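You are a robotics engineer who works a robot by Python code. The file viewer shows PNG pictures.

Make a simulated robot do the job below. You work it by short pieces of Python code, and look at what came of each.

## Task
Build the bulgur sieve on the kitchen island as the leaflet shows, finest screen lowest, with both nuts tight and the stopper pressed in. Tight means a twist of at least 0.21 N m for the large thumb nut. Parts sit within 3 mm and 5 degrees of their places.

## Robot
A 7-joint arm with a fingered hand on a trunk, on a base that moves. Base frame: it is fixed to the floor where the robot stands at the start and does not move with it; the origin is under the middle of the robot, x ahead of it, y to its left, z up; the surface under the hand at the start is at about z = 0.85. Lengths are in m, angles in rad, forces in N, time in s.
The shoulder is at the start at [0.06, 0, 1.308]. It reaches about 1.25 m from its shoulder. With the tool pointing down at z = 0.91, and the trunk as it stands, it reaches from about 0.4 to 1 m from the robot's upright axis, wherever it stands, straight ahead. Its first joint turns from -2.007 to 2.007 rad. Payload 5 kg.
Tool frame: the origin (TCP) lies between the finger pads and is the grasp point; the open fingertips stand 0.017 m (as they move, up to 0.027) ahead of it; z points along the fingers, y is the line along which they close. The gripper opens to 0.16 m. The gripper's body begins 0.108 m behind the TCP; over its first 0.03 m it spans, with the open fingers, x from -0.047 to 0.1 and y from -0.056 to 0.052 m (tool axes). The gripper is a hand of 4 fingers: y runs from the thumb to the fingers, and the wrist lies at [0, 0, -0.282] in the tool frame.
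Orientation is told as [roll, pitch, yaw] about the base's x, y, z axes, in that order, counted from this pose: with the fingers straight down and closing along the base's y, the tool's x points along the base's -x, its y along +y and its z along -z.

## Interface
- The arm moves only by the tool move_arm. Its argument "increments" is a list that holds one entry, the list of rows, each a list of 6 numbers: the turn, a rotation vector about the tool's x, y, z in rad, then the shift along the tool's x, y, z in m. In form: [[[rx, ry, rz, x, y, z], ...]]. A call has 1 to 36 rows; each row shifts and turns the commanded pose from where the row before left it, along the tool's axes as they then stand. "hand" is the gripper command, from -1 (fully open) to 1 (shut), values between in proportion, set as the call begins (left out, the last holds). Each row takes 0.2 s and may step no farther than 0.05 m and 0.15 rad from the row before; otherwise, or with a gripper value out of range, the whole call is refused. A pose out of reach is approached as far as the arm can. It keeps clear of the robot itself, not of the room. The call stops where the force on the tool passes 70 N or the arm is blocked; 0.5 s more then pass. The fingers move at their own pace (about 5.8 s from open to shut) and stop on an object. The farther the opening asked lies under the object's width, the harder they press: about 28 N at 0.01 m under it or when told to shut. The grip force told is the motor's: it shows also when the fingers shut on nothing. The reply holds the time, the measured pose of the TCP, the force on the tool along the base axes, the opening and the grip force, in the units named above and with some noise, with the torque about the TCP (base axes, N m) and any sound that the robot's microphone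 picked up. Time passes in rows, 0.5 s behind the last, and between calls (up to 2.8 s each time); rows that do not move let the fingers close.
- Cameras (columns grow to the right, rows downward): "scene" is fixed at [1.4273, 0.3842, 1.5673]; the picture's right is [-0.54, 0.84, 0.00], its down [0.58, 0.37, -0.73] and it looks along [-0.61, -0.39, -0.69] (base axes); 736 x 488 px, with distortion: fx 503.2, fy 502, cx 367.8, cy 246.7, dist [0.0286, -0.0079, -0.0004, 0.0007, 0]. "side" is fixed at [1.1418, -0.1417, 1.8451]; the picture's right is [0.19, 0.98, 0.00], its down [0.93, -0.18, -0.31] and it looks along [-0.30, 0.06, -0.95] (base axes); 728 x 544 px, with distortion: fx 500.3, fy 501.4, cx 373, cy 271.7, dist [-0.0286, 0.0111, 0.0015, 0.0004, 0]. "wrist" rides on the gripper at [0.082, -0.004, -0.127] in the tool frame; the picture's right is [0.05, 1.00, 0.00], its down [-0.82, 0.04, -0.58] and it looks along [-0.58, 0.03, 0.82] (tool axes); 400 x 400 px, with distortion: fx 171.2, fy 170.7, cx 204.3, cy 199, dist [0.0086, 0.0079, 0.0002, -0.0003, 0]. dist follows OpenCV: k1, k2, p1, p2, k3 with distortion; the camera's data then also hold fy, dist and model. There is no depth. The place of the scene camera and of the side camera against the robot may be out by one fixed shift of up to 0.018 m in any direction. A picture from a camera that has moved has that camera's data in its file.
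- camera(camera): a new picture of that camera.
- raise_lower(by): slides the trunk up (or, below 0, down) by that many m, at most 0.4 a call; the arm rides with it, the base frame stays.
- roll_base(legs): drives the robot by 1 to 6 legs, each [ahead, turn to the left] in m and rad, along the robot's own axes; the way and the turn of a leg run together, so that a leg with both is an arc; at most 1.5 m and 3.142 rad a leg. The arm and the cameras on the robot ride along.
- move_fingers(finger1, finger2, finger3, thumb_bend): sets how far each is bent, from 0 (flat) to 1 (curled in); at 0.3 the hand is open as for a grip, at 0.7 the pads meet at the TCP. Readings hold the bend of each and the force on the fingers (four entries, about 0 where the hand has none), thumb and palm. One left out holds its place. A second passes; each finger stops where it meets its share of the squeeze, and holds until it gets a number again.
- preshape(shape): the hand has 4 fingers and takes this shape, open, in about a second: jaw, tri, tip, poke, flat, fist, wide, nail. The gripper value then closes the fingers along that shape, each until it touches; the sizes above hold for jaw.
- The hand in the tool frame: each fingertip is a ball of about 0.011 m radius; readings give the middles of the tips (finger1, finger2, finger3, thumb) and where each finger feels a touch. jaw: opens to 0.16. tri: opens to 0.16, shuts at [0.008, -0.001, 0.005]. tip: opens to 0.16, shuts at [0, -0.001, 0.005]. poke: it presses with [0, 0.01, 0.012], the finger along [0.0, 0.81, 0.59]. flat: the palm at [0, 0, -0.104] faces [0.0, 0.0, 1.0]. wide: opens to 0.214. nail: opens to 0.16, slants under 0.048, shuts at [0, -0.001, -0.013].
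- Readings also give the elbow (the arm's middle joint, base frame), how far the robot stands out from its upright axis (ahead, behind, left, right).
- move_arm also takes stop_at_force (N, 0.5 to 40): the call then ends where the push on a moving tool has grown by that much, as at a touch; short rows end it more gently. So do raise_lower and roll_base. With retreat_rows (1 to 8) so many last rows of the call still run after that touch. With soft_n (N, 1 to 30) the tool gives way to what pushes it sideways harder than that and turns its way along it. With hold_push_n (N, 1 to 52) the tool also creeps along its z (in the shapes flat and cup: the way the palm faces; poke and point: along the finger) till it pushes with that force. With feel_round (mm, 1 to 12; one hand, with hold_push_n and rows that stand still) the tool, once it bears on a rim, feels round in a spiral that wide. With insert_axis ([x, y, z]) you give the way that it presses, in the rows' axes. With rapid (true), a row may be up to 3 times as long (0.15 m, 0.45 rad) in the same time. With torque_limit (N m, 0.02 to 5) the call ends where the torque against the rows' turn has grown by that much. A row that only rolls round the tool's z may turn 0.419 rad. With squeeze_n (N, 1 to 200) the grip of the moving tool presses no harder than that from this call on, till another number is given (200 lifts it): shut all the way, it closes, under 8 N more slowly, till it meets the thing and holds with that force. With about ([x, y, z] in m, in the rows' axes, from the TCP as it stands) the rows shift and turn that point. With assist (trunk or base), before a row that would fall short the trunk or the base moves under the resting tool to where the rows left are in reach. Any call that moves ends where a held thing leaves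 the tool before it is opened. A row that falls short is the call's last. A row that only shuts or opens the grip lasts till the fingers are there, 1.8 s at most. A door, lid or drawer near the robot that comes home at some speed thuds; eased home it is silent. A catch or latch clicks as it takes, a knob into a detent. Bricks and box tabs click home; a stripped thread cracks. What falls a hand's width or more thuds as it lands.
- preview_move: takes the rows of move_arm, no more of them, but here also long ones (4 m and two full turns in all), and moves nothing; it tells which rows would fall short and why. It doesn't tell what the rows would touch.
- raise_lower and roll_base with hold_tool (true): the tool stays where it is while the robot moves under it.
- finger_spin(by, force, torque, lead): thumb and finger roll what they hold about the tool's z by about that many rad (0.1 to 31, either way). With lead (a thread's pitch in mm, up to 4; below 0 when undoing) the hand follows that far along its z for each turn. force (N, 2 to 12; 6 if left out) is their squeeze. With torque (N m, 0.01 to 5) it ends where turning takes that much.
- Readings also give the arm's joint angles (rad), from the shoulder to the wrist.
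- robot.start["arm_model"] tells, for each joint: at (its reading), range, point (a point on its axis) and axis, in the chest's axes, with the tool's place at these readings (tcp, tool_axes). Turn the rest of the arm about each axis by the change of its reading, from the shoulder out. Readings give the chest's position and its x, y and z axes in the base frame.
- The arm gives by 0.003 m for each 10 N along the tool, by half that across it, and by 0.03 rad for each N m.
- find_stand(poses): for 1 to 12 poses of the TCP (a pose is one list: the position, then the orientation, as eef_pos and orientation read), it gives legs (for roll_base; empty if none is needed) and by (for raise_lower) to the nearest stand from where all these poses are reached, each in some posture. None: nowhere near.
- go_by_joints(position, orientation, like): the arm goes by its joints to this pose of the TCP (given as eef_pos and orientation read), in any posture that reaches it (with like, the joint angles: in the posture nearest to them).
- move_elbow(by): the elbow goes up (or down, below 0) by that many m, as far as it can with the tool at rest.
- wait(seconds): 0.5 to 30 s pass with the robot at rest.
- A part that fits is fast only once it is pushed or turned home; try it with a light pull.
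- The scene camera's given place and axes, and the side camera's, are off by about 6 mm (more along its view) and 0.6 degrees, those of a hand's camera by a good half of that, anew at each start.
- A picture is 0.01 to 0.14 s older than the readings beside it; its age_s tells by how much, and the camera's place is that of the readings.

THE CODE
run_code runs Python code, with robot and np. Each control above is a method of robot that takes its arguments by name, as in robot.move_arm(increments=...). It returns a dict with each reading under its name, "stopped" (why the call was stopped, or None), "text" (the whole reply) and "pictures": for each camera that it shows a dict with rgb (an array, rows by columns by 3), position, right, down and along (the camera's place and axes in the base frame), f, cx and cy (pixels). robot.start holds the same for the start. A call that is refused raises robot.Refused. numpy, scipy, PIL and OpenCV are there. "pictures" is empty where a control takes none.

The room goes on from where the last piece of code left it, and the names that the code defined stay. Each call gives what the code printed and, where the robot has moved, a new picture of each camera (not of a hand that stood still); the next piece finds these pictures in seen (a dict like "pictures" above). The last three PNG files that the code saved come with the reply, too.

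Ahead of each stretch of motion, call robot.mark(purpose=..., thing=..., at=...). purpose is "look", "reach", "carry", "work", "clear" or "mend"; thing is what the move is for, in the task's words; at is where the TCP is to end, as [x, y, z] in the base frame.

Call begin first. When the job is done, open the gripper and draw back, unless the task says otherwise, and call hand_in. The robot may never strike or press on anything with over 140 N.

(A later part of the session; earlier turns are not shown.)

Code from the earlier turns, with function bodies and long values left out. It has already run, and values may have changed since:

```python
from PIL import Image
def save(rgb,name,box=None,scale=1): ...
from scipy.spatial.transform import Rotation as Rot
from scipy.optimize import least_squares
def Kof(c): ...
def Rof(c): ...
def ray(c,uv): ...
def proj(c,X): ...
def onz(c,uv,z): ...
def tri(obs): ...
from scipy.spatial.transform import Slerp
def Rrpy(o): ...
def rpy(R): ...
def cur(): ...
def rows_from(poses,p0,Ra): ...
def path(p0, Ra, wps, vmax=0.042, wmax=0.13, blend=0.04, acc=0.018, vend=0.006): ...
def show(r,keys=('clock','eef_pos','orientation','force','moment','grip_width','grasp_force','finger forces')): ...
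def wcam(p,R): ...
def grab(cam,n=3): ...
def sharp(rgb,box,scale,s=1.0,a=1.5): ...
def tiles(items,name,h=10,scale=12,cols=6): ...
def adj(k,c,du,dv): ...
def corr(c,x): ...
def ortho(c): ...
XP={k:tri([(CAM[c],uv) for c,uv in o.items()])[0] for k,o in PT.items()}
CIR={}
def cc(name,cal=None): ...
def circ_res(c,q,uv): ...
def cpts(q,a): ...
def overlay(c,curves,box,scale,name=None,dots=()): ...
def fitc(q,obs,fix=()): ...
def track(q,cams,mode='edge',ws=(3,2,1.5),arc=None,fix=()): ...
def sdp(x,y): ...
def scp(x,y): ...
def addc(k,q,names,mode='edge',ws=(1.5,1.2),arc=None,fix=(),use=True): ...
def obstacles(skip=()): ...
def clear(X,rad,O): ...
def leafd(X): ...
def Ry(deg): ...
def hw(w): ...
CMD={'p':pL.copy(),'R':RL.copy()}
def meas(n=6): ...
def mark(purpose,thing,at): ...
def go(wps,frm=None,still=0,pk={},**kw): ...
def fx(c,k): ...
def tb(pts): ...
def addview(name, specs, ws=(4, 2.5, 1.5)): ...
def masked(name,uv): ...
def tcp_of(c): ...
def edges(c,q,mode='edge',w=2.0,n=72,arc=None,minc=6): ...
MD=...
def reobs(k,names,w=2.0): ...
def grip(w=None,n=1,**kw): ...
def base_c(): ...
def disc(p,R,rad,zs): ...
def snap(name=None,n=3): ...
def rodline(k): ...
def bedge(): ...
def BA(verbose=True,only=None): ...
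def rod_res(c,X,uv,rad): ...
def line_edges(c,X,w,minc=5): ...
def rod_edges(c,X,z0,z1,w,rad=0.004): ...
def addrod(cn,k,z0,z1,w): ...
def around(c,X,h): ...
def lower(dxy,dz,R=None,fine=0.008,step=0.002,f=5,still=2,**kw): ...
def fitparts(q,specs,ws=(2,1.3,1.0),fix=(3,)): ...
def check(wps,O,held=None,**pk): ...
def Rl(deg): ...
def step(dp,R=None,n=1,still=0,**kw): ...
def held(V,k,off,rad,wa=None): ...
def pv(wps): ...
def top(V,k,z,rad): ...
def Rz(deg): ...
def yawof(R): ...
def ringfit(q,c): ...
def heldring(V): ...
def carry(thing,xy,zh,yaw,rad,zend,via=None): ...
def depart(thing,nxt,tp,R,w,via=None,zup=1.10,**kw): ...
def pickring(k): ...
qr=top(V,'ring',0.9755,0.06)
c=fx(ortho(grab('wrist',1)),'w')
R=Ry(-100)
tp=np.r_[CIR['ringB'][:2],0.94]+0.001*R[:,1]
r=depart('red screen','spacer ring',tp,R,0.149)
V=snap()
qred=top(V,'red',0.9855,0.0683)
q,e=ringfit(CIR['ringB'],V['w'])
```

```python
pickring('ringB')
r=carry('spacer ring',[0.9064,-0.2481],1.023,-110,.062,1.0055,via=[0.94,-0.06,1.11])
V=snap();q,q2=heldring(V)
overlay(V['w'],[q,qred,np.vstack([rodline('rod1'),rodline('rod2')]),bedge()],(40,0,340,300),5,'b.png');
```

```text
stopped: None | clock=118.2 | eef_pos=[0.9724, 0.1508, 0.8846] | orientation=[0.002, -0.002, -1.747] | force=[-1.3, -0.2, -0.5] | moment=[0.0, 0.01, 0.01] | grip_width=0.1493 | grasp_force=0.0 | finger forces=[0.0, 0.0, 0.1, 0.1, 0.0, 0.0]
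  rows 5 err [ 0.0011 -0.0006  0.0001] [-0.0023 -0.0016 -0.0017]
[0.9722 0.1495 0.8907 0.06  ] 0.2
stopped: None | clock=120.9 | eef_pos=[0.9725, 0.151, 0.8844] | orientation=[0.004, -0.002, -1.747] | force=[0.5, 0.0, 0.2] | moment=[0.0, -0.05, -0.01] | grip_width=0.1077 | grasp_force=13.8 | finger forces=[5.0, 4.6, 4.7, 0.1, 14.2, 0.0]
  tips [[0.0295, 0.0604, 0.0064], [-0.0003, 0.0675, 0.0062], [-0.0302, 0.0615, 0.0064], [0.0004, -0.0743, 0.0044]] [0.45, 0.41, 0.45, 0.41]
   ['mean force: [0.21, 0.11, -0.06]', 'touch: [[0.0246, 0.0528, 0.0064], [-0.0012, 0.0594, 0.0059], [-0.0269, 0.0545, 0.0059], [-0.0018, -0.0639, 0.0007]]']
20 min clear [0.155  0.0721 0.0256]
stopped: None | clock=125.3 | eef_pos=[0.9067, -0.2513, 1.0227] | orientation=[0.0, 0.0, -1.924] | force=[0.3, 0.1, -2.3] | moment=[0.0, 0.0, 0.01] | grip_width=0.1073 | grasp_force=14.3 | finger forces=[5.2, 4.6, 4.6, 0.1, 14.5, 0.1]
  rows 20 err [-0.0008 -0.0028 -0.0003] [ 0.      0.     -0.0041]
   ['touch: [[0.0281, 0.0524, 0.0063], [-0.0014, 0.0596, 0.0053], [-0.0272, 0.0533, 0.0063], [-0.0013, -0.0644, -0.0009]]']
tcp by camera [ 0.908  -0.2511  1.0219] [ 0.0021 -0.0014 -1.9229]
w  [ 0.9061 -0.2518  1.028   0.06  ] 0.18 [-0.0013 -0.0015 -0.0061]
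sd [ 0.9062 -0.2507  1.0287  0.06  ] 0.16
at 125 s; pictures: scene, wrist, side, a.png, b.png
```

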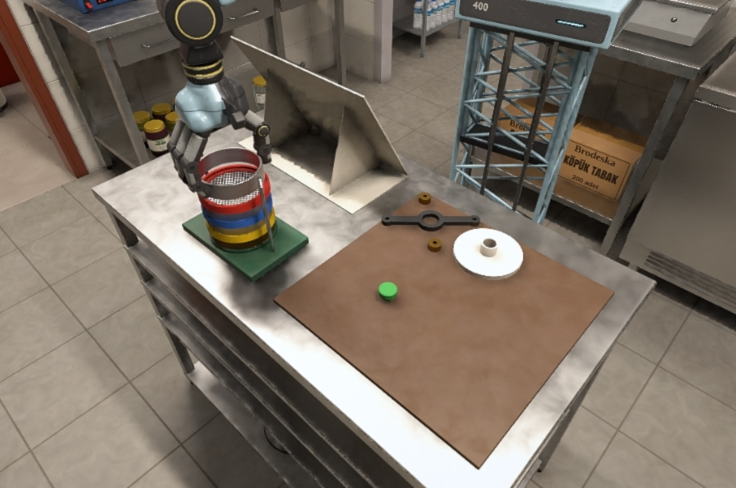

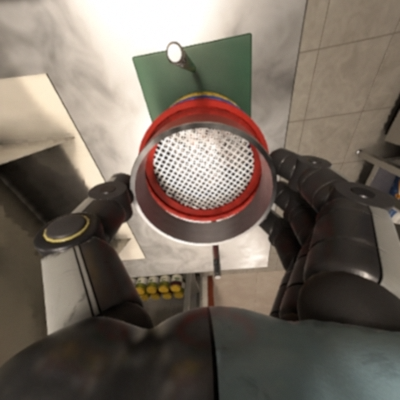

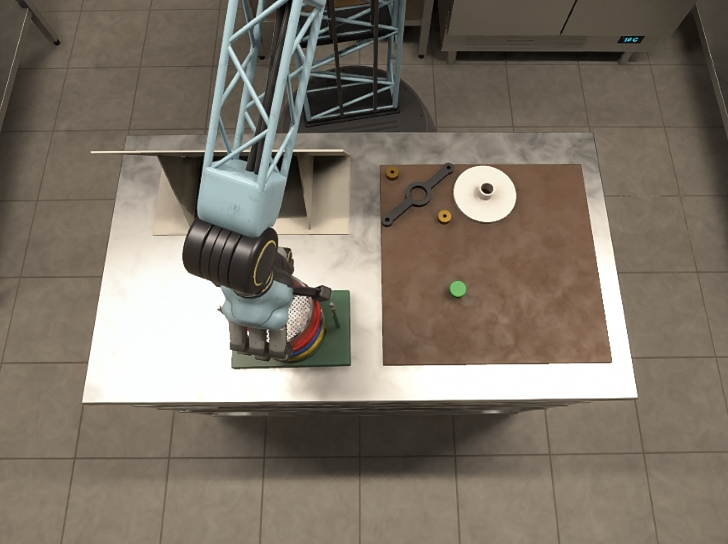

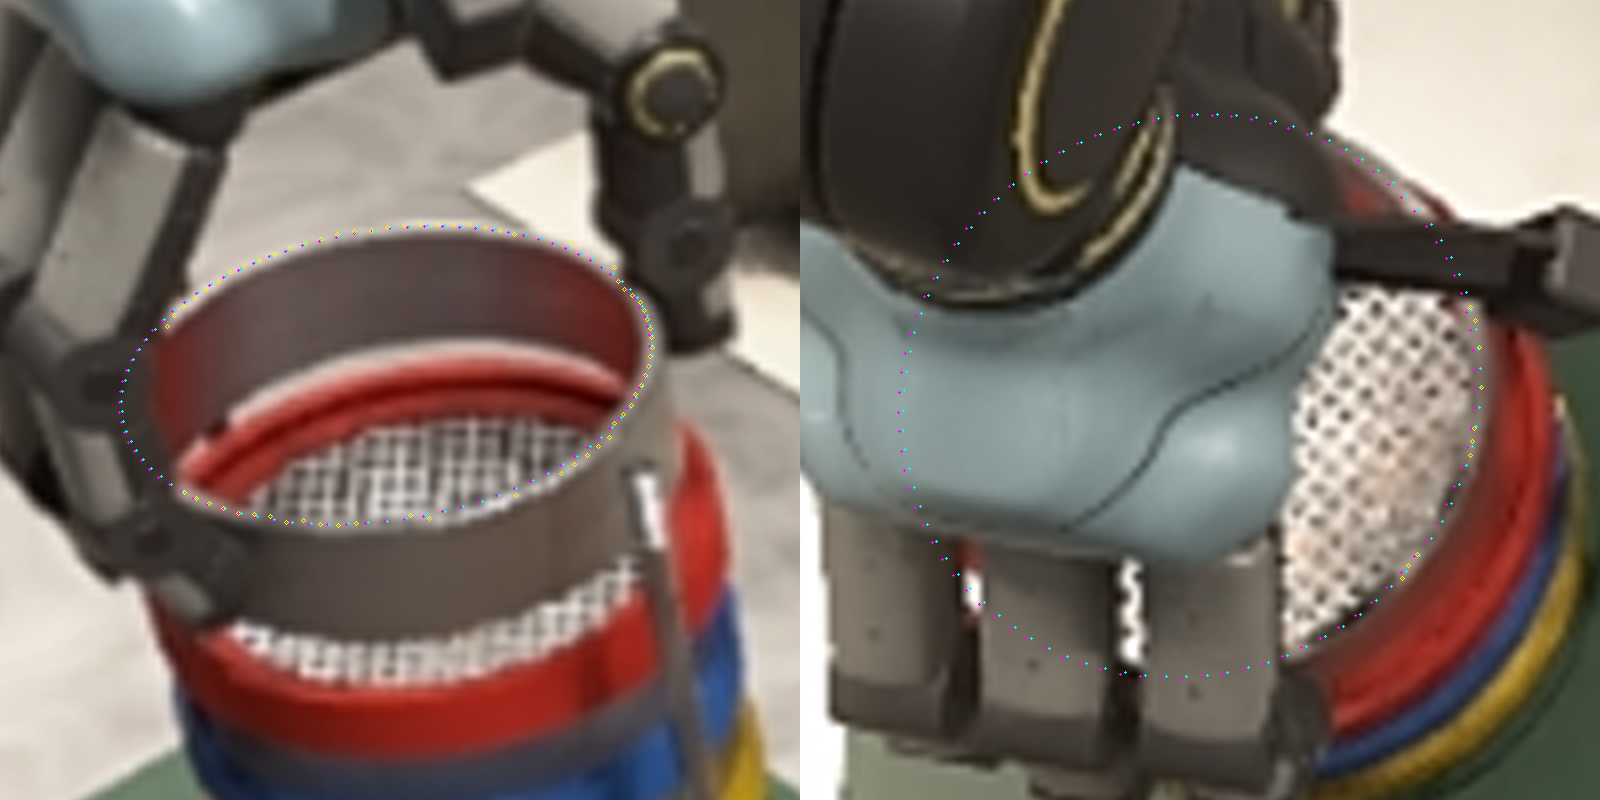

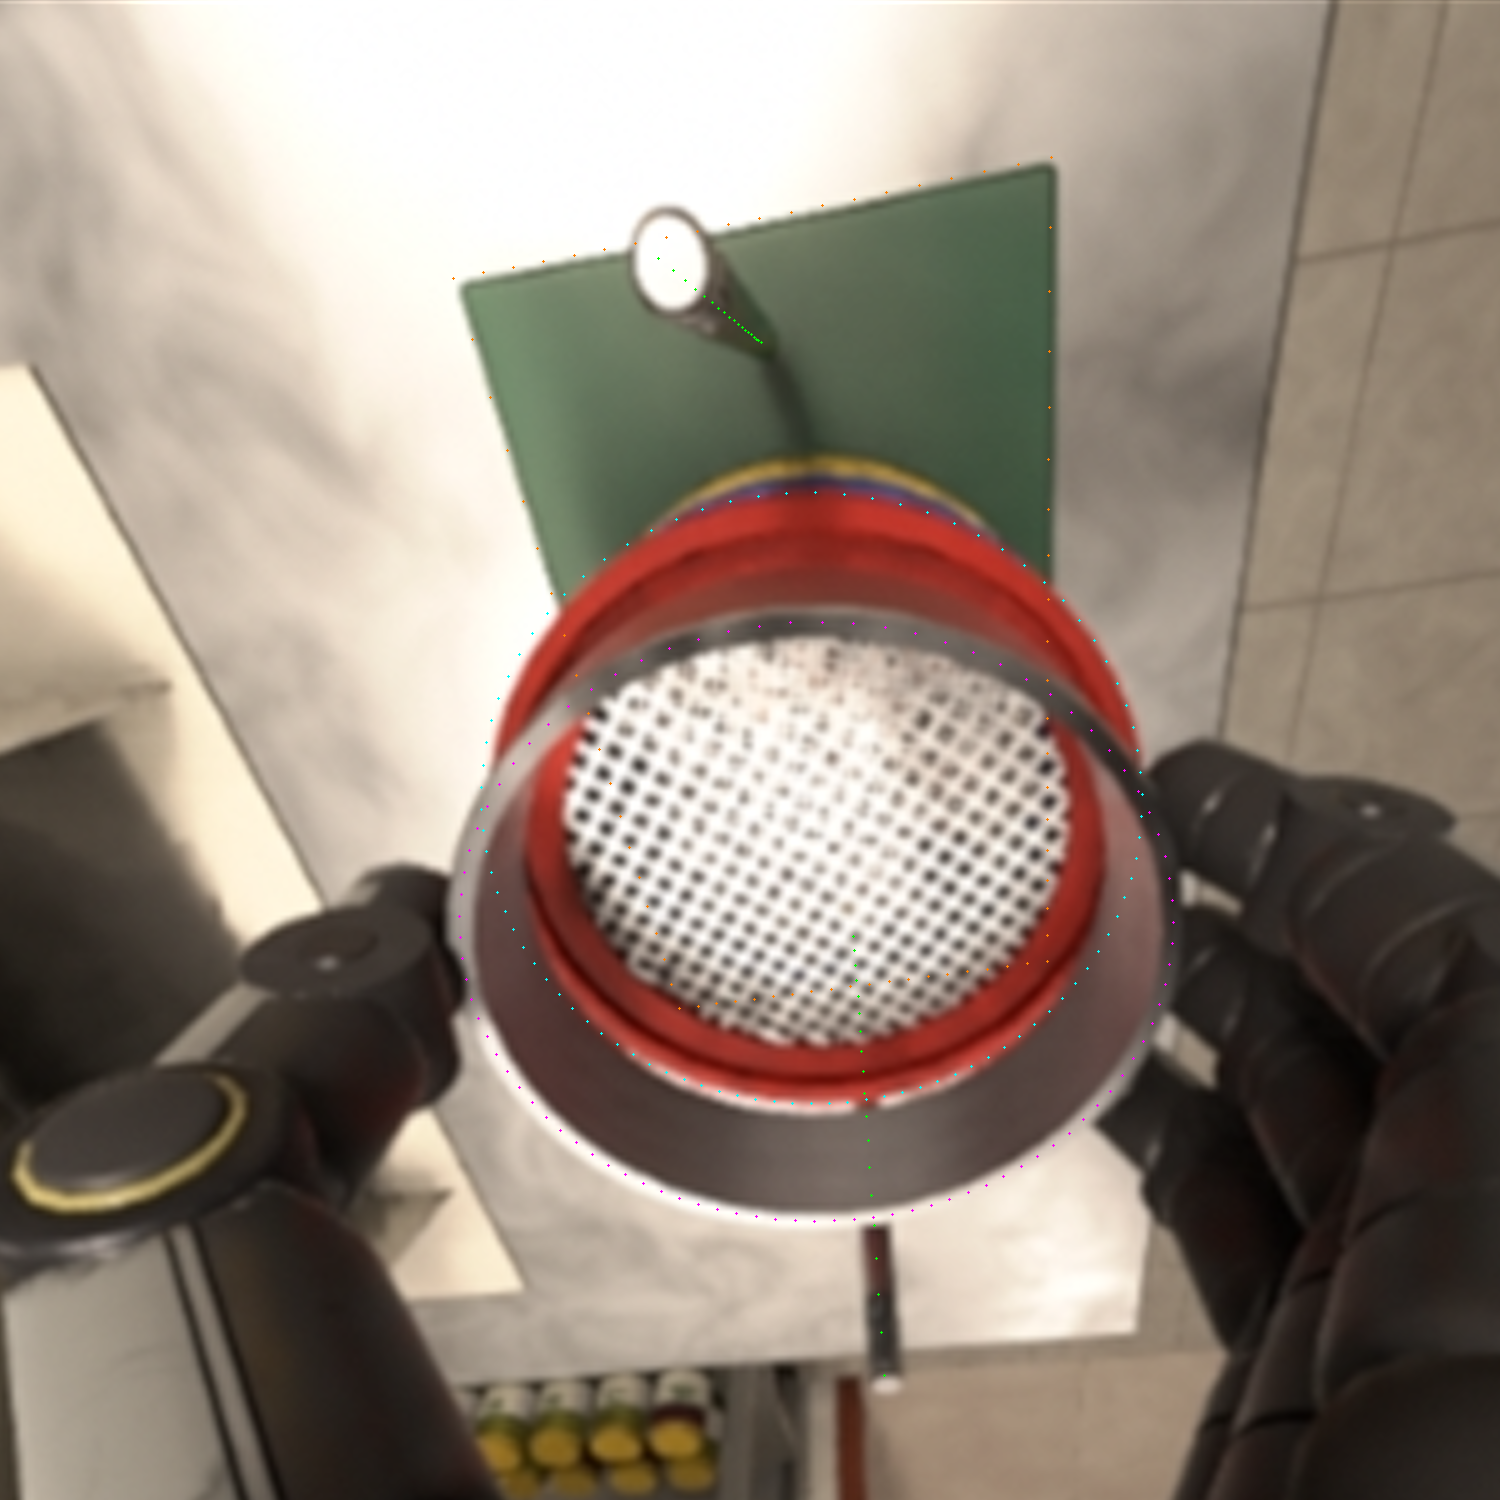

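```python
V14=V
r=lower([0.0005,0.0018],0.022,fine=0.011,f=4)
V=snap();q,q2=heldring(V)
```

```text
stopped: stopped in row 9: the force on the tool changed by as much as was asked; the commanded pose now lies on the row's line, as far along as the tool got | clock=127.7 | eef_pos=[0.9082, -0.248, 1.0062] | orientation=[0.004, 0.0, -1.923] | force=[0.1, 0.9, -0.2] | moment=[-0.03, -0.13, 0.0] | grip_width=0.1072 | grasp_force=13.9 | finger forces=[5.4, 4.6, 5.1, 0.0, 15.3, 0.1]
   ['touch: [[0.0268, 0.0515, 0.0062], [-0.001, 0.0597, 0.0055], [-0.0269, 0.0535, 0.0065], [-0.002, -0.0641, -0.0025]]', "stopped in row 9: the force on the tool changed by as much as was asked; the commanded pose now lies on the row's line, as far along as the tool got"]
  err [ 0.0002 -0.0013  0.0052]
tcp by camera [ 0.9085 -0.2472  1.0062] [ 0.0048 -0.0016 -1.924 ]
w  [ 0.9067 -0.2479  1.0123  0.06  ] 0.2 [-0.0013 -0.0014 -0.0062]
sd [ 0.9069 -0.2479  1.0118  0.06  ] 0.12
at 128 s; pictures: scene, wrist, side, a.png
```

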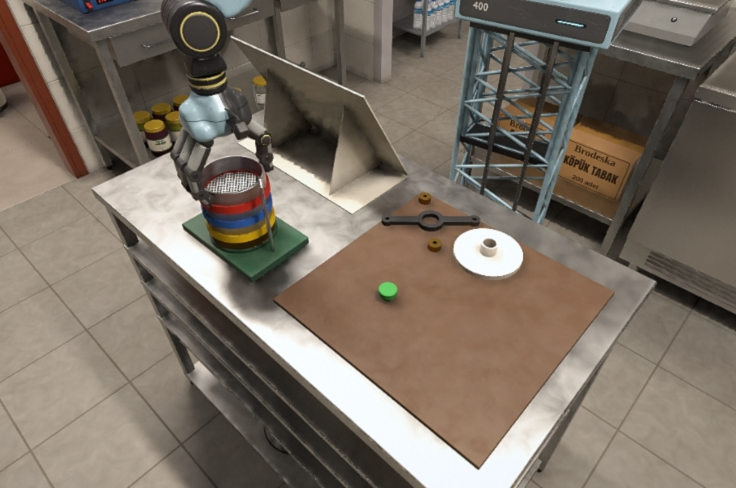

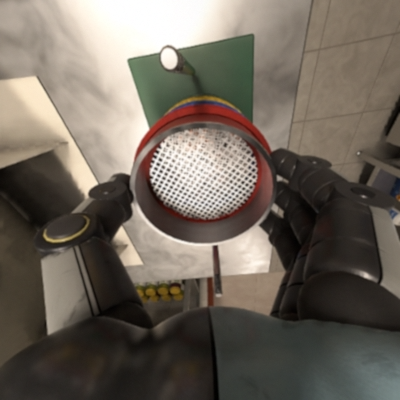

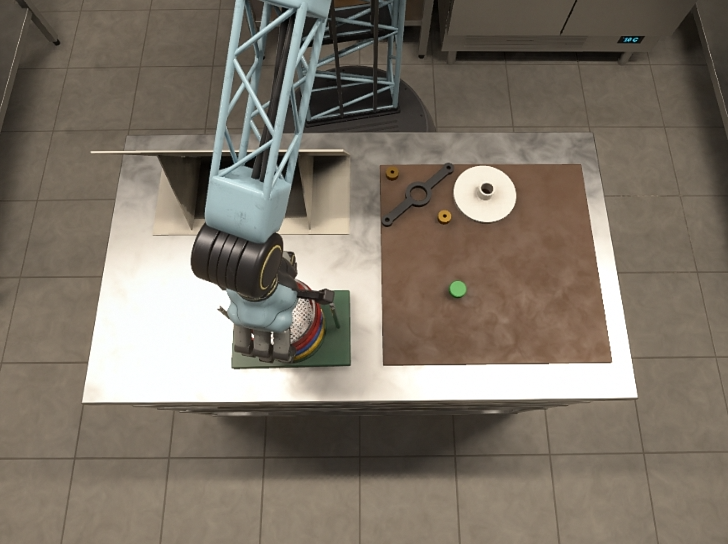

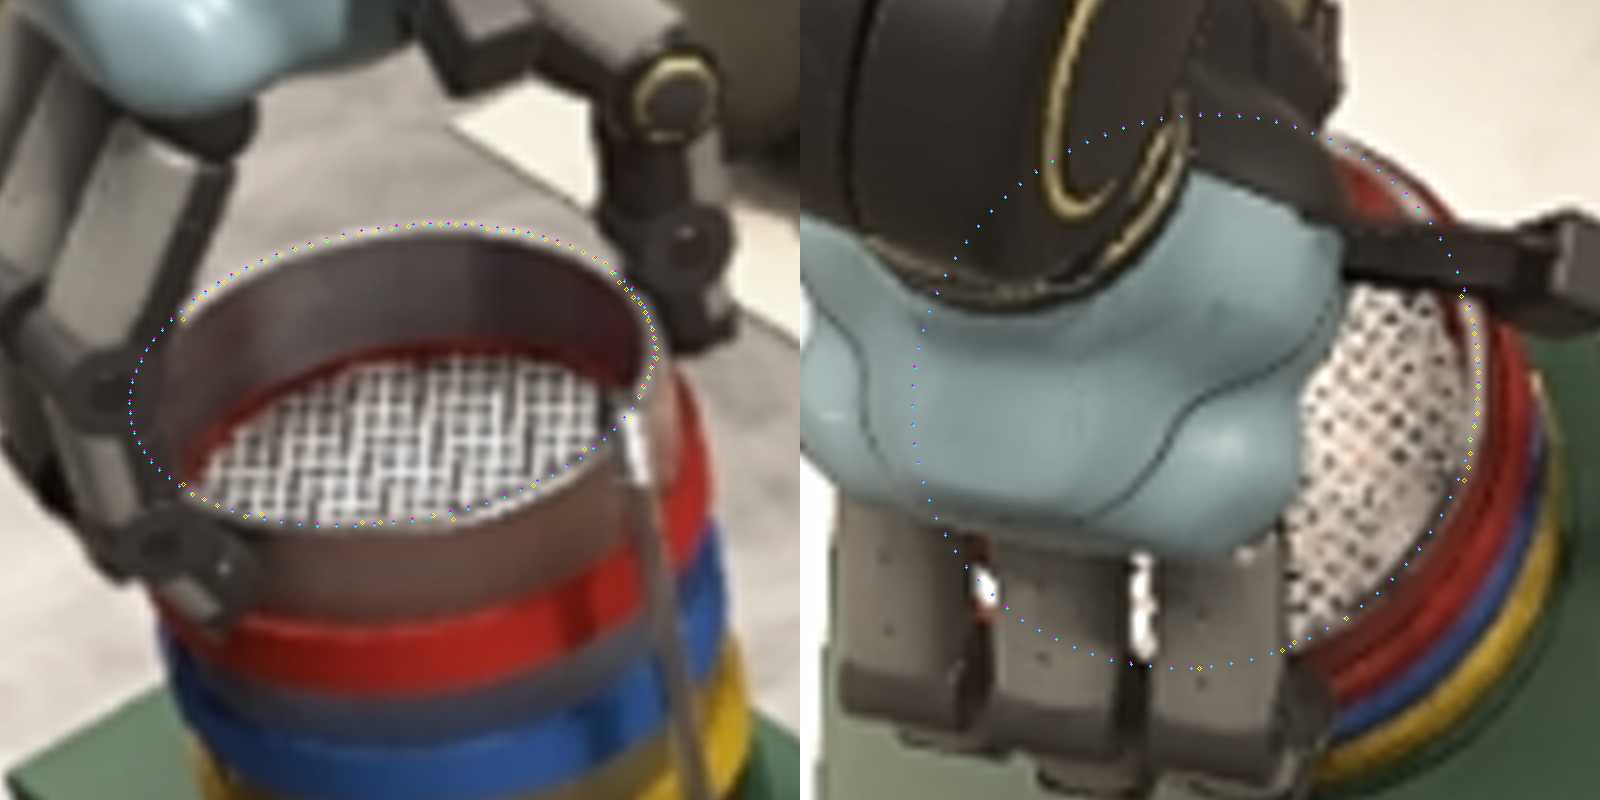

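```python
V15=V
def path(p0,Ra,wps,vmax=0.042,wmax=0.13,blend=0.04,acc=0.018,vend=0.006,dec=None):
    dec=acc*0.7 if dec is None else dec
    ps=[np.array(p0,float)]+[np.array(w[0],float) for w in wps];Rs=[Ra]
    for w in wps: Rs.append(w[1] if w[1] is not None else Rs[-1])
    L=[max(np.linalg.norm(ps[i+1]-ps[i]),Rot.from_matrix(Rs[i].T@Rs[i+1]).magnitude()*vmax/wmax,1e-5) for i in range(len(wps))]
    s=np.r_[0,np.cumsum(L)];sl=Slerp(s,Rot.from_matrix(np.array(Rs)));ps=np.array(ps)
    def lin(t): return np.array([np.interp(t,s,ps[:,k]) for k in range(3)])
    def pos(t):
        for i in range(1,len(s)-1):
            b=min(blend,L[i-1]/2,L[i]/2)
            if abs(t-s[i])<b:
                u=(t-s[i]+b)/(2*b);return (1-u)**2*lin(s[i]-b)+2*u*(1-u)*ps[i]+u*u*lin(s[i]+b)
        return lin(t)
    for n in range(1,200):
        v=np.array([min(vmax,acc*(i+1),vend+dec*(n-1-i)) for i in range(n)])
        if v.sum()>=s[-1]:break
    ts=np.minimum(np.cumsum(v)*s[-1]/v.sum(),s[-1])
    return [(pos(t),sl(t).as_matrix()) for t in ts]
def depart(thing,nxt,tp,R,w,via=None,zup=1.10,**kw):
    mark('clear',thing,np.r_[CMD['p'][:2],zup])
    if w: r=grip(w)
    p0=CMD['p'].copy();sl=Slerp([0,1],Rot.from_matrix(np.array([CMD['R'],R])))
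    via=via if via is not None else np.r_[p0[:2]+(tp[:2]-p0[:2])/np.linalg.norm(tp[:2]-p0[:2])*0.175,1.105]
    wps=[(np.r_[p0[:2],zup],CMD['R']),(via,sl(0.45).as_matrix()),(tp+[0,0,0.06],R),(tp,R)]
    pk=dict(blend=0.045,vmax=0.042,acc=0.02,dec=0.008,vend=0.004)
    m=check(wps,{'rods':obstacles()['rods']},**pk);assert m[1]>0.012 and m[0]>0.04
    mark('reach',nxt,tp);return go(wps,pk=pk,**kw)
R=Ry(-100);tp=np.r_[CIR['lid'][:2],0.94]+0.0005*R[:,1]
r=depart('spacer ring','lid',tp,R,0.15,via=[0.87,-0.05,1.105],hand=hw(0.06))
V=snap()
qr=top(V,'ring',1.0115,0.06)
q,e,o=fitparts(CIR['lid'],[(V['w'],MD['lid'],(50,310))]);print(q,e,CIR['lid'],V['R'].T@(q[:3]-V['p']));print(r['fingertips'])
overlay(V['w'],[CIR['lid'],CIR['spi'],CIR['nut2c'],[XP['barA'],XP['barB'],XP['nut1']]],(80,70,330,300),6,'a.png');
```

```text
stopped: None | clock=129.5 | eef_pos=[0.9082, -0.248, 1.0058] | orientation=[0.001, 0.002, -1.924] | force=[-0.5, 0.2, 0.3] | moment=[0.0, 0.02, -0.04] | grip_width=0.1491 | grasp_force=0.1 | finger forces=[0.0, 0.0, 0.0, 0.0, 0.0, 0.0]
  tips [[0.0305, 0.0866, 0.0063], [0.0008, 0.086, 0.0063], [-0.0305, 0.0863, 0.0059], [-0.0002, -0.0877, 0.0033]] [0.32, 0.32, 0.32, 0.33]
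   ['mean force: [-0.02, 0.0, 0.48]']
20 min clear [0.111  0.0472]
stopped: None | clock=134.0 | eef_pos=[0.6907, 0.1986, 0.9389] | orientation=[-0.002, 0.0, -1.749] | force=[0.1, 0.4, -0.5] | moment=[-0.01, -0.03, 0.0] | grip_width=0.0593 | grasp_force=0.0 | finger forces=[0.1, 0.1, 0.0, 0.1, 0.0, 0.0]
  rows 20 err [-0.     -0.0009 -0.0011] [ 0.0004  0.002  -0.0037]
tcp by camera [0.6915 0.2013 0.9376] [-0.0002 -0.0011 -1.7486]
stack top ring [ 0.9066 -0.2482  1.0113  0.06  ] 0.1 off [-0.0005 -0.    ]
[0.6924 0.2    0.8682 0.0675] 0.07 [0.6903 0.1996 0.8693 0.0675] [-0.001   0.0011  0.0694]
[[0.0299, 0.0402, 0.0069], [0.0004, 0.0403, 0.0065], [-0.0295, 0.0395, 0.0056], [-0.0001, -0.0422, 0.0046]]
at 134 s; pictures: scene, wrist, side, b.png, a.png
```

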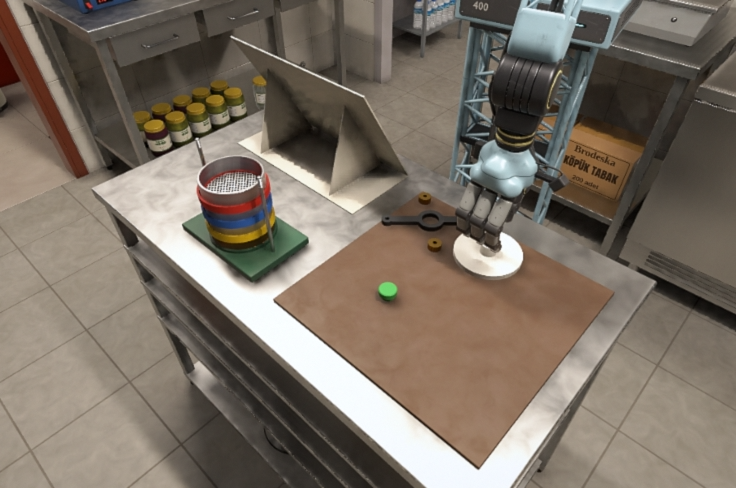

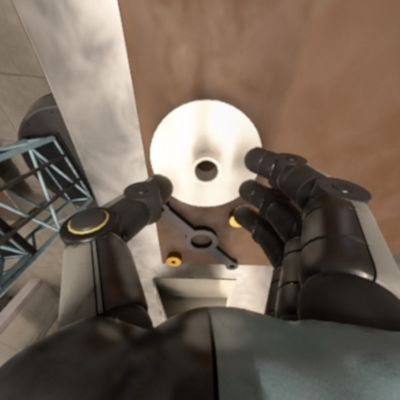

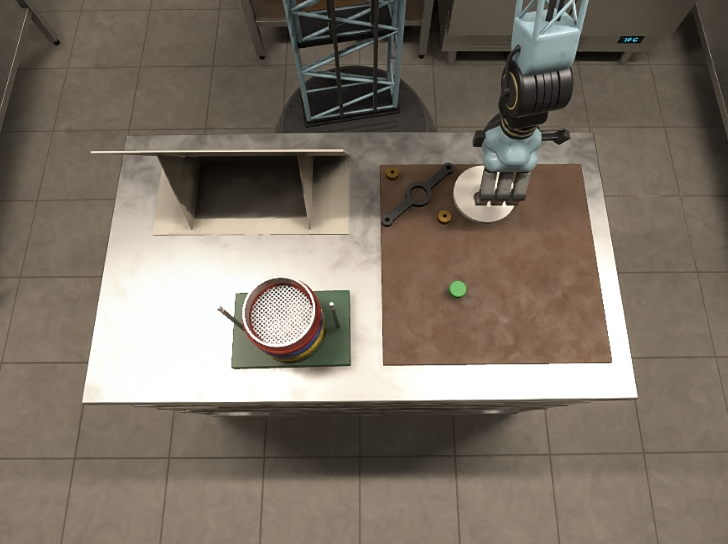

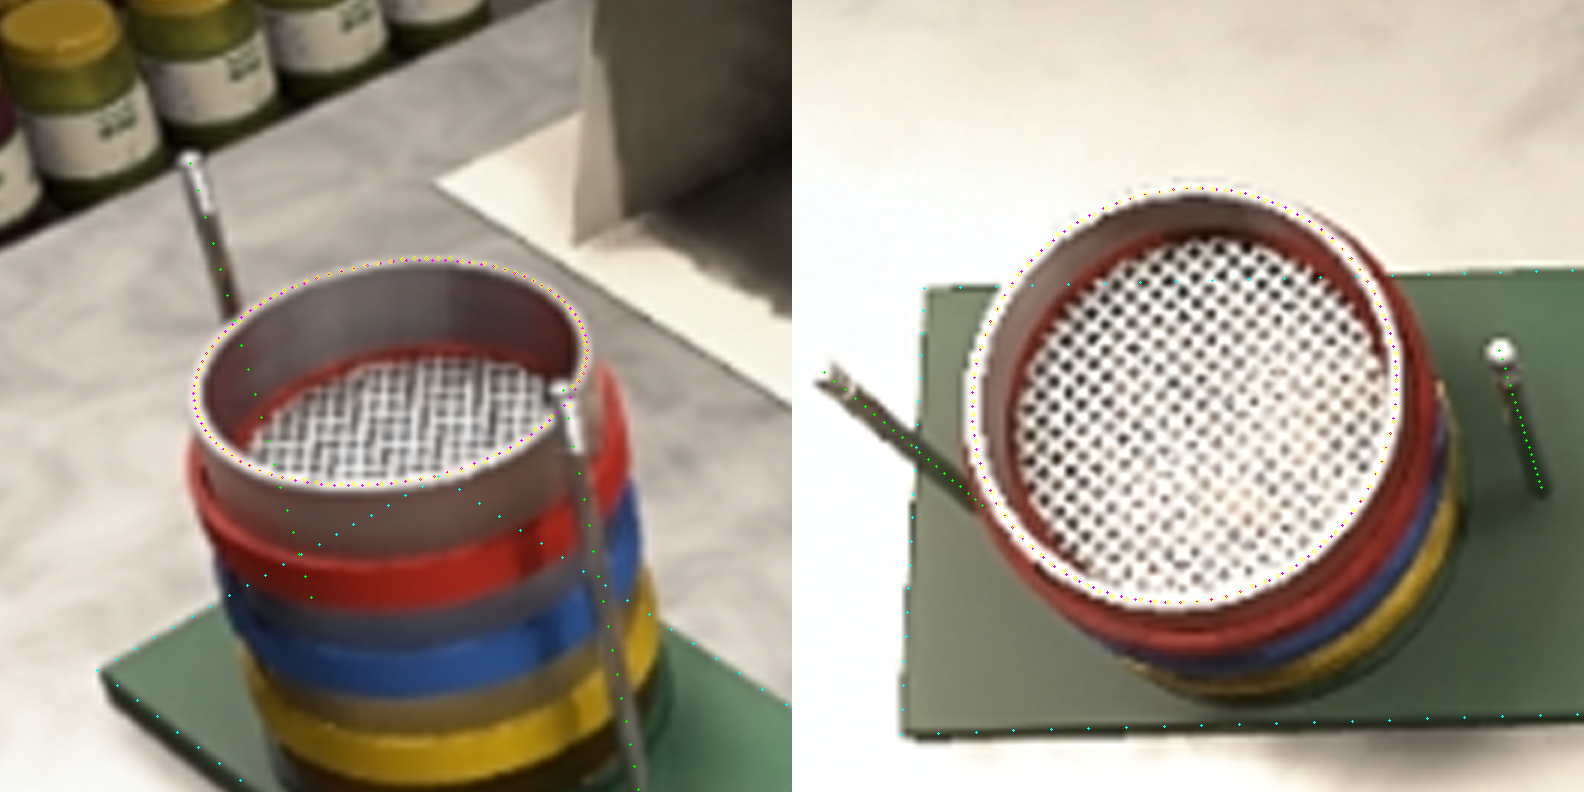

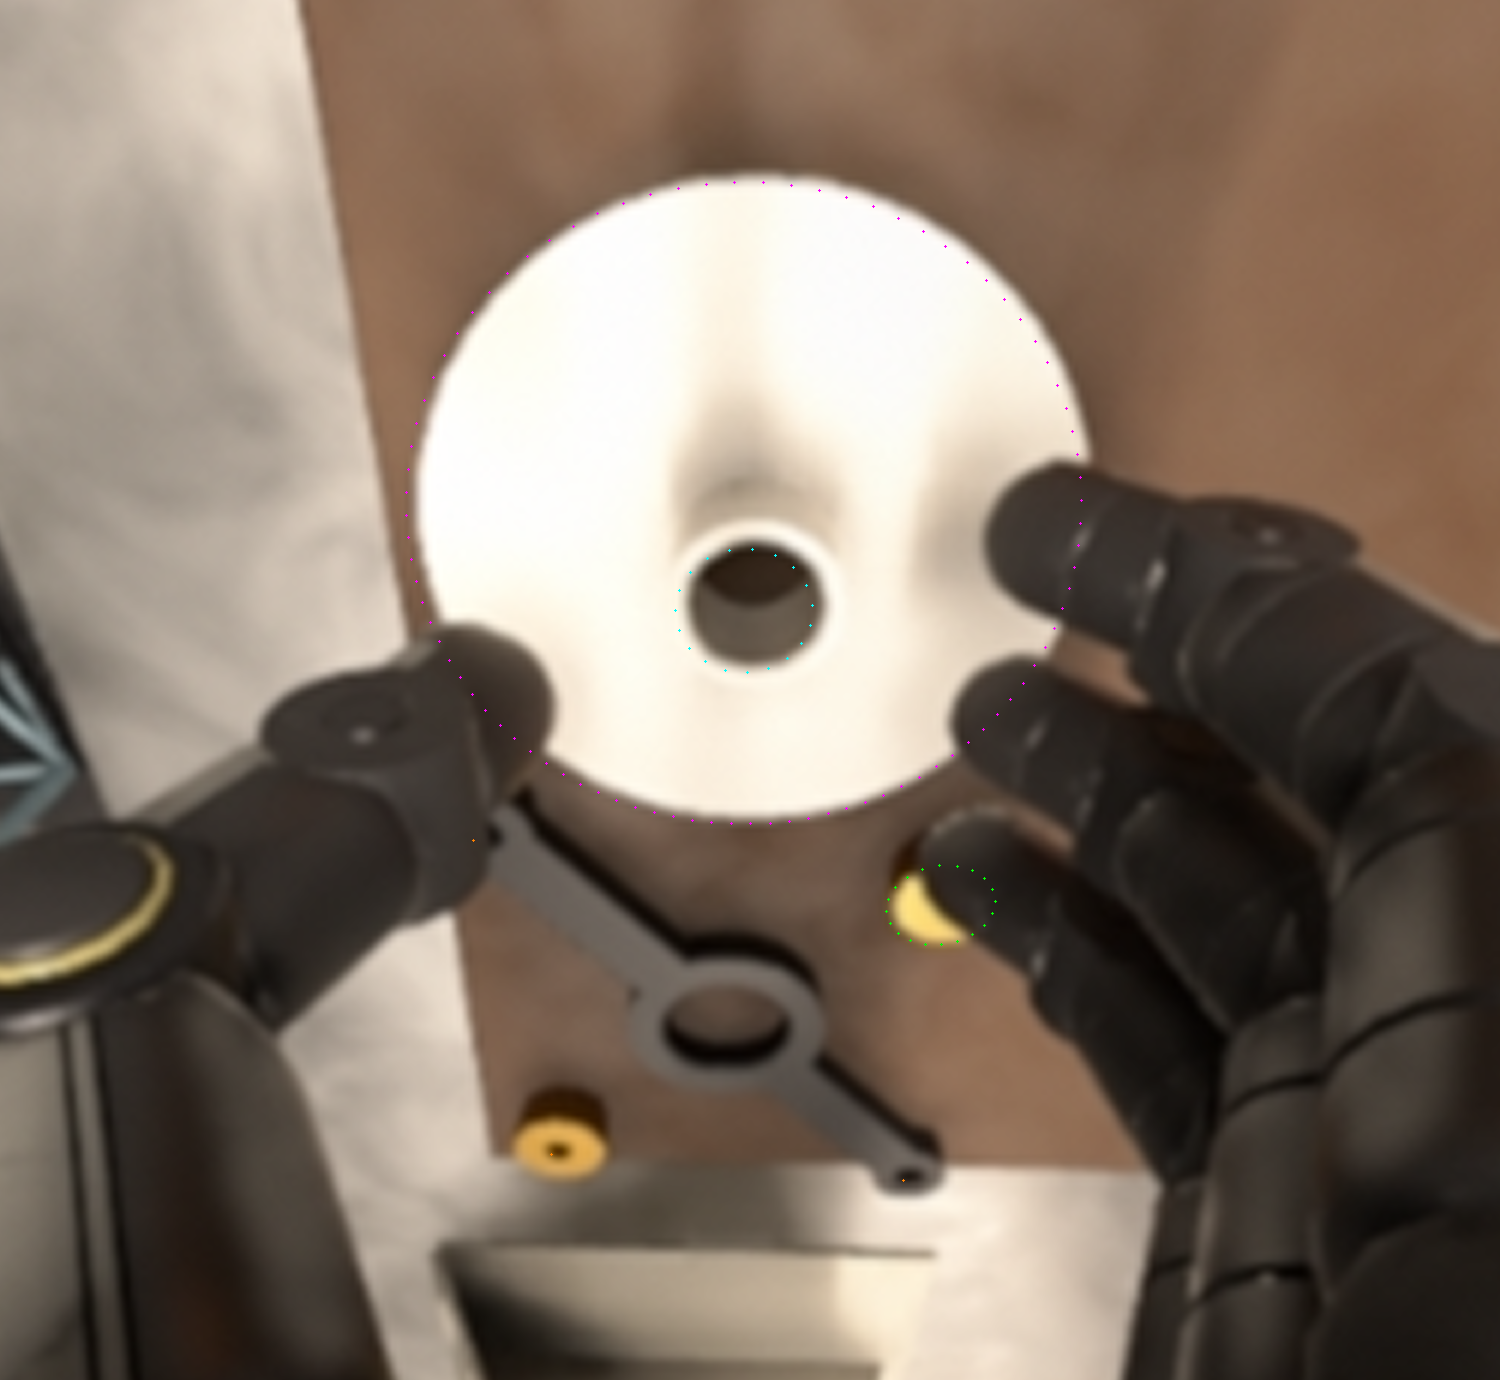

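```python
V16=V
tp=CMD['p']+R@[-0.0007,0.0018,0];tp[2]=0.891
mark('reach','lid',tp)
r=go([(tp,R)],pk=dict(vmax=0.016,acc=0.008,vend=0.002))
c0=ortho(grab('wrist',1));c=fx(c0,'w');p_,R_=tcp_of(c0);q,e,o=fitparts(CIR['spi'],[(c,MD['spi'],None)],ws=(4,2,1));print(q,e,R_.T@(q[:3]-p_))
assert e<0.25 and np.linalg.norm((R_.T@(q[:3]-p_))[:2])<0.004 and max(r['finger forces'])<4
r=grip(squeeze_n=14)
V=snap();q,e,o=fitparts(q,[(V['w'],MD['spi'],None)],ws=(4,2,1));print(q,e,V['R'].T@(q[:3]-V['p']))
```

```text
stopped: None | clock=135.7 | eef_pos=[0.693, 0.1972, 0.8896] | orientation=[0.0, 0.002, -1.749] | force=[0.0, 0.6, 1.0] | moment=[0.02, -0.09, 0.03] | grip_width=0.0593 | grasp_force=0.1 | finger forces=[0.1, 1.2, 0.1, 0.1, 0.0, 0.0]
  rows 6 err [ 0.0006 -0.0013 -0.0014] [ 0.002  -0.0004 -0.0037]
   ['touch: [-, [-0.0013, 0.0401, 0.0192], -, -]']
[0.6904 0.2011 0.8943 0.0127] 0.19 [ 0.0014 -0.0027 -0.0047]
stopped: None | clock=138.8 | eef_pos=[0.6928, 0.1972, 0.8897] | orientation=[0.002, 0.001, -1.749] | force=[-0.2, 1.0, 1.4] | moment=[-0.05, -0.16, -0.02] | grip_width=0.019 | grasp_force=13.8 | finger forces=[0.1, 8.9, 0.1, 0.0, 7.5, 0.0]
  tips [[0.0307, 0.0027, 0.0033], [0.0003, 0.0297, 0.0068], [-0.0297, 0.0033, 0.0045], [-0.0003, -0.0233, 0.0034]] [0.73, 0.61, 0.73, 0.63]
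   ['mean force: [-0.2, -0.03, 0.93]', 'touch: [-, [0.0001, 0.023, 0.0101], -, [-0.0001, -0.0137, 0.0028]]']
tcp by camera [0.6926 0.1992 0.8897] [ 0.0028 -0.0013 -1.7484]
[0.697  0.2007 0.8962 0.0127] 0.2 [ 0.0022  0.0041 -0.0064]
at 139 s; pictures: scene, wrist, side
```

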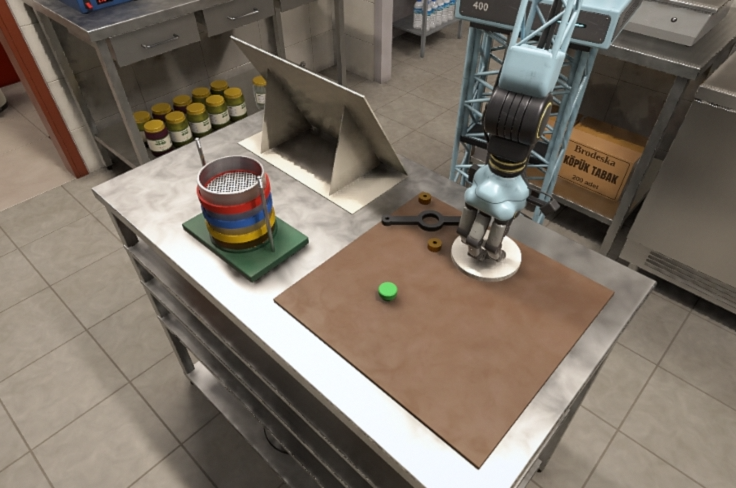

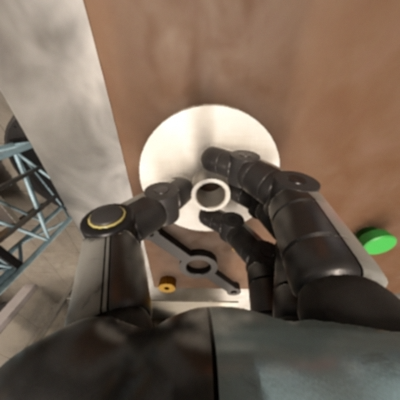

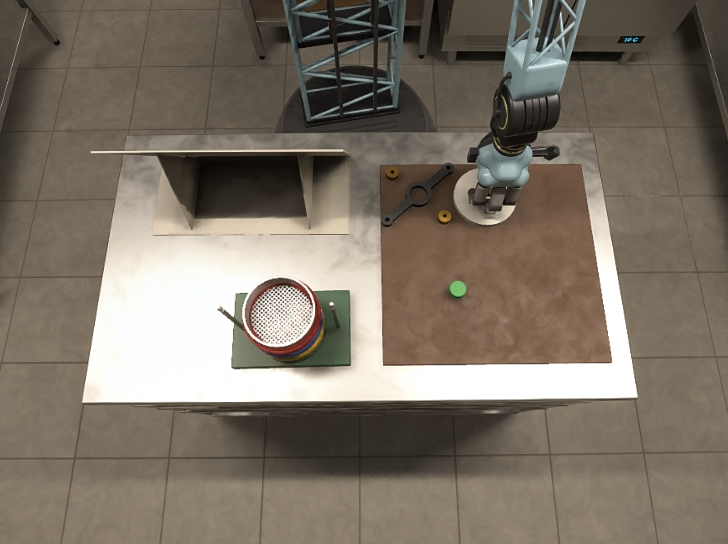

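```python
Rn=Rz(-110-yawof(CMD['R']))@CMD['R']
xy=np.array([0.9066,-0.2478])-(Rn@[0.001,0.004+0.0012,0])[:2]
r=carry('lid',xy,1.057,-110,.068,1.0365,via=[0.865,-0.05,1.115]);print(r['fingertips'])
V=snap()
def circ3(c0,nrm,rad,a):
    nrm=np.array(nrm)/np.linalg.norm(nrm);u=np.cross([0,1,0],nrm);u/=np.linalg.norm(u);v=np.cross(nrm,u)
    return np.array(c0)+rad*(np.cos(a)[:,None]*u+np.sin(a)[:,None]*v)
def local(c,x):
    # camera expressed in the frame of a part at x[:3], tilted by x[3:5]
    A=Rot.from_rotvec([x[3],x[4],0]).as_matrix();c=dict(c);c['position']=A.T@(c['position']-x[:3])
    for k in('right','down','along'): c[k]=A.T@c[k]
    return c
def fitbody(x,specs,ws=(3,2,1.2),tiltsd=0.05):
    x=np.array(x,float)
    for w in ws:
        E=[edges(local(c,x),np.array(q,float),m,w,96,a) for c,q,m,a in specs]
        f=lambda x:np.concatenate([circ_res(local(s[0],x),np.array(s[1],float),e) for s,e in zip(specs,E) if len(e)]+[x[3:]/tiltsd*0.3])
        s=least_squares(f,x,x_scale=[.001]*3+[.01]*2,loss='soft_l1',f_scale=.3);x=s.x
    return x,round(float(np.median(np.abs(s.fun))),2),E
HSP=CIR['spi'][2]-CIR['lid'][2];print(HSP)
LIDQ=[0,0,0,.0675];SPQ=[0,0,HSP,.0127]
def lidfit(V,x0):
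    x,e,E=fitbody(x0,[(V['w'],LIDQ,'edge',(50,310)),(V['w'],SPQ,MD['spi'],None)]);print('w ',x,e,V['R'].T@(x[:3]-V['p']))
    overlay(local(V['w'],x),[LIDQ,SPQ],(100,50,320,270),6,'b.png',dots=E)
    x2,e,E=fitbody(x,[(V['s'],LIDQ,'edge',None),(V['d'],LIDQ,MD['lid'],(-60,100))],ws=(2,1.2));print('sd',x2,e)
    Image.fromarray(np.hstack([overlay(local(V[j],x2),[LIDQ,SPQ],around(V[j],x2[:3],50),8,dots=[d]) for j,d in zip('sd',E)])).save('a.png')
    return x,x2
x,x2=lidfit(V,np.r_[V['p']+V['R']@[0.001,0.004,0.019],0,0])
```

```text
21 min clear [0.106  0.0524 0.0198]
stopped: None | clock=143.3 | eef_pos=[0.9024, -0.2494, 1.056] | orientation=[0.0, -0.001, -1.921] | force=[0.6, 0.6, -1.7] | moment=[-0.01, 0.02, -0.01] | grip_width=0.0158 | grasp_force=14.4 | finger forces=[0.1, 8.9, 0.0, 0.0, 10.3, 0.0]
  rows 21 err [-0.0001 -0.002  -0.001 ] [-0.0009  0.0003 -0.0011]
   ['touch: [-, [0.0004, 0.0195, 0.0059], -, [-0.0002, -0.0144, 0.0054]]']
[[0.0297, 0.0011, 0.0042], [0.0008, 0.0282, 0.0062], [-0.0299, 0.0005, 0.0025], [-0.0003, -0.0233, 0.0034]]
tcp by camera [ 0.9035 -0.2495  1.0559] [ 0.0012 -0.0048 -1.9203]
0.0222995333530408
w  [ 0.907  -0.2506  1.0356  0.0033  0.0255] 0.11 [0.0002 0.0037 0.0203]
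sd [ 0.9071 -0.2493  1.0352  0.0083  0.0203] 0.14
at 143 s; pictures: scene, wrist, side, b.png, a.png
```

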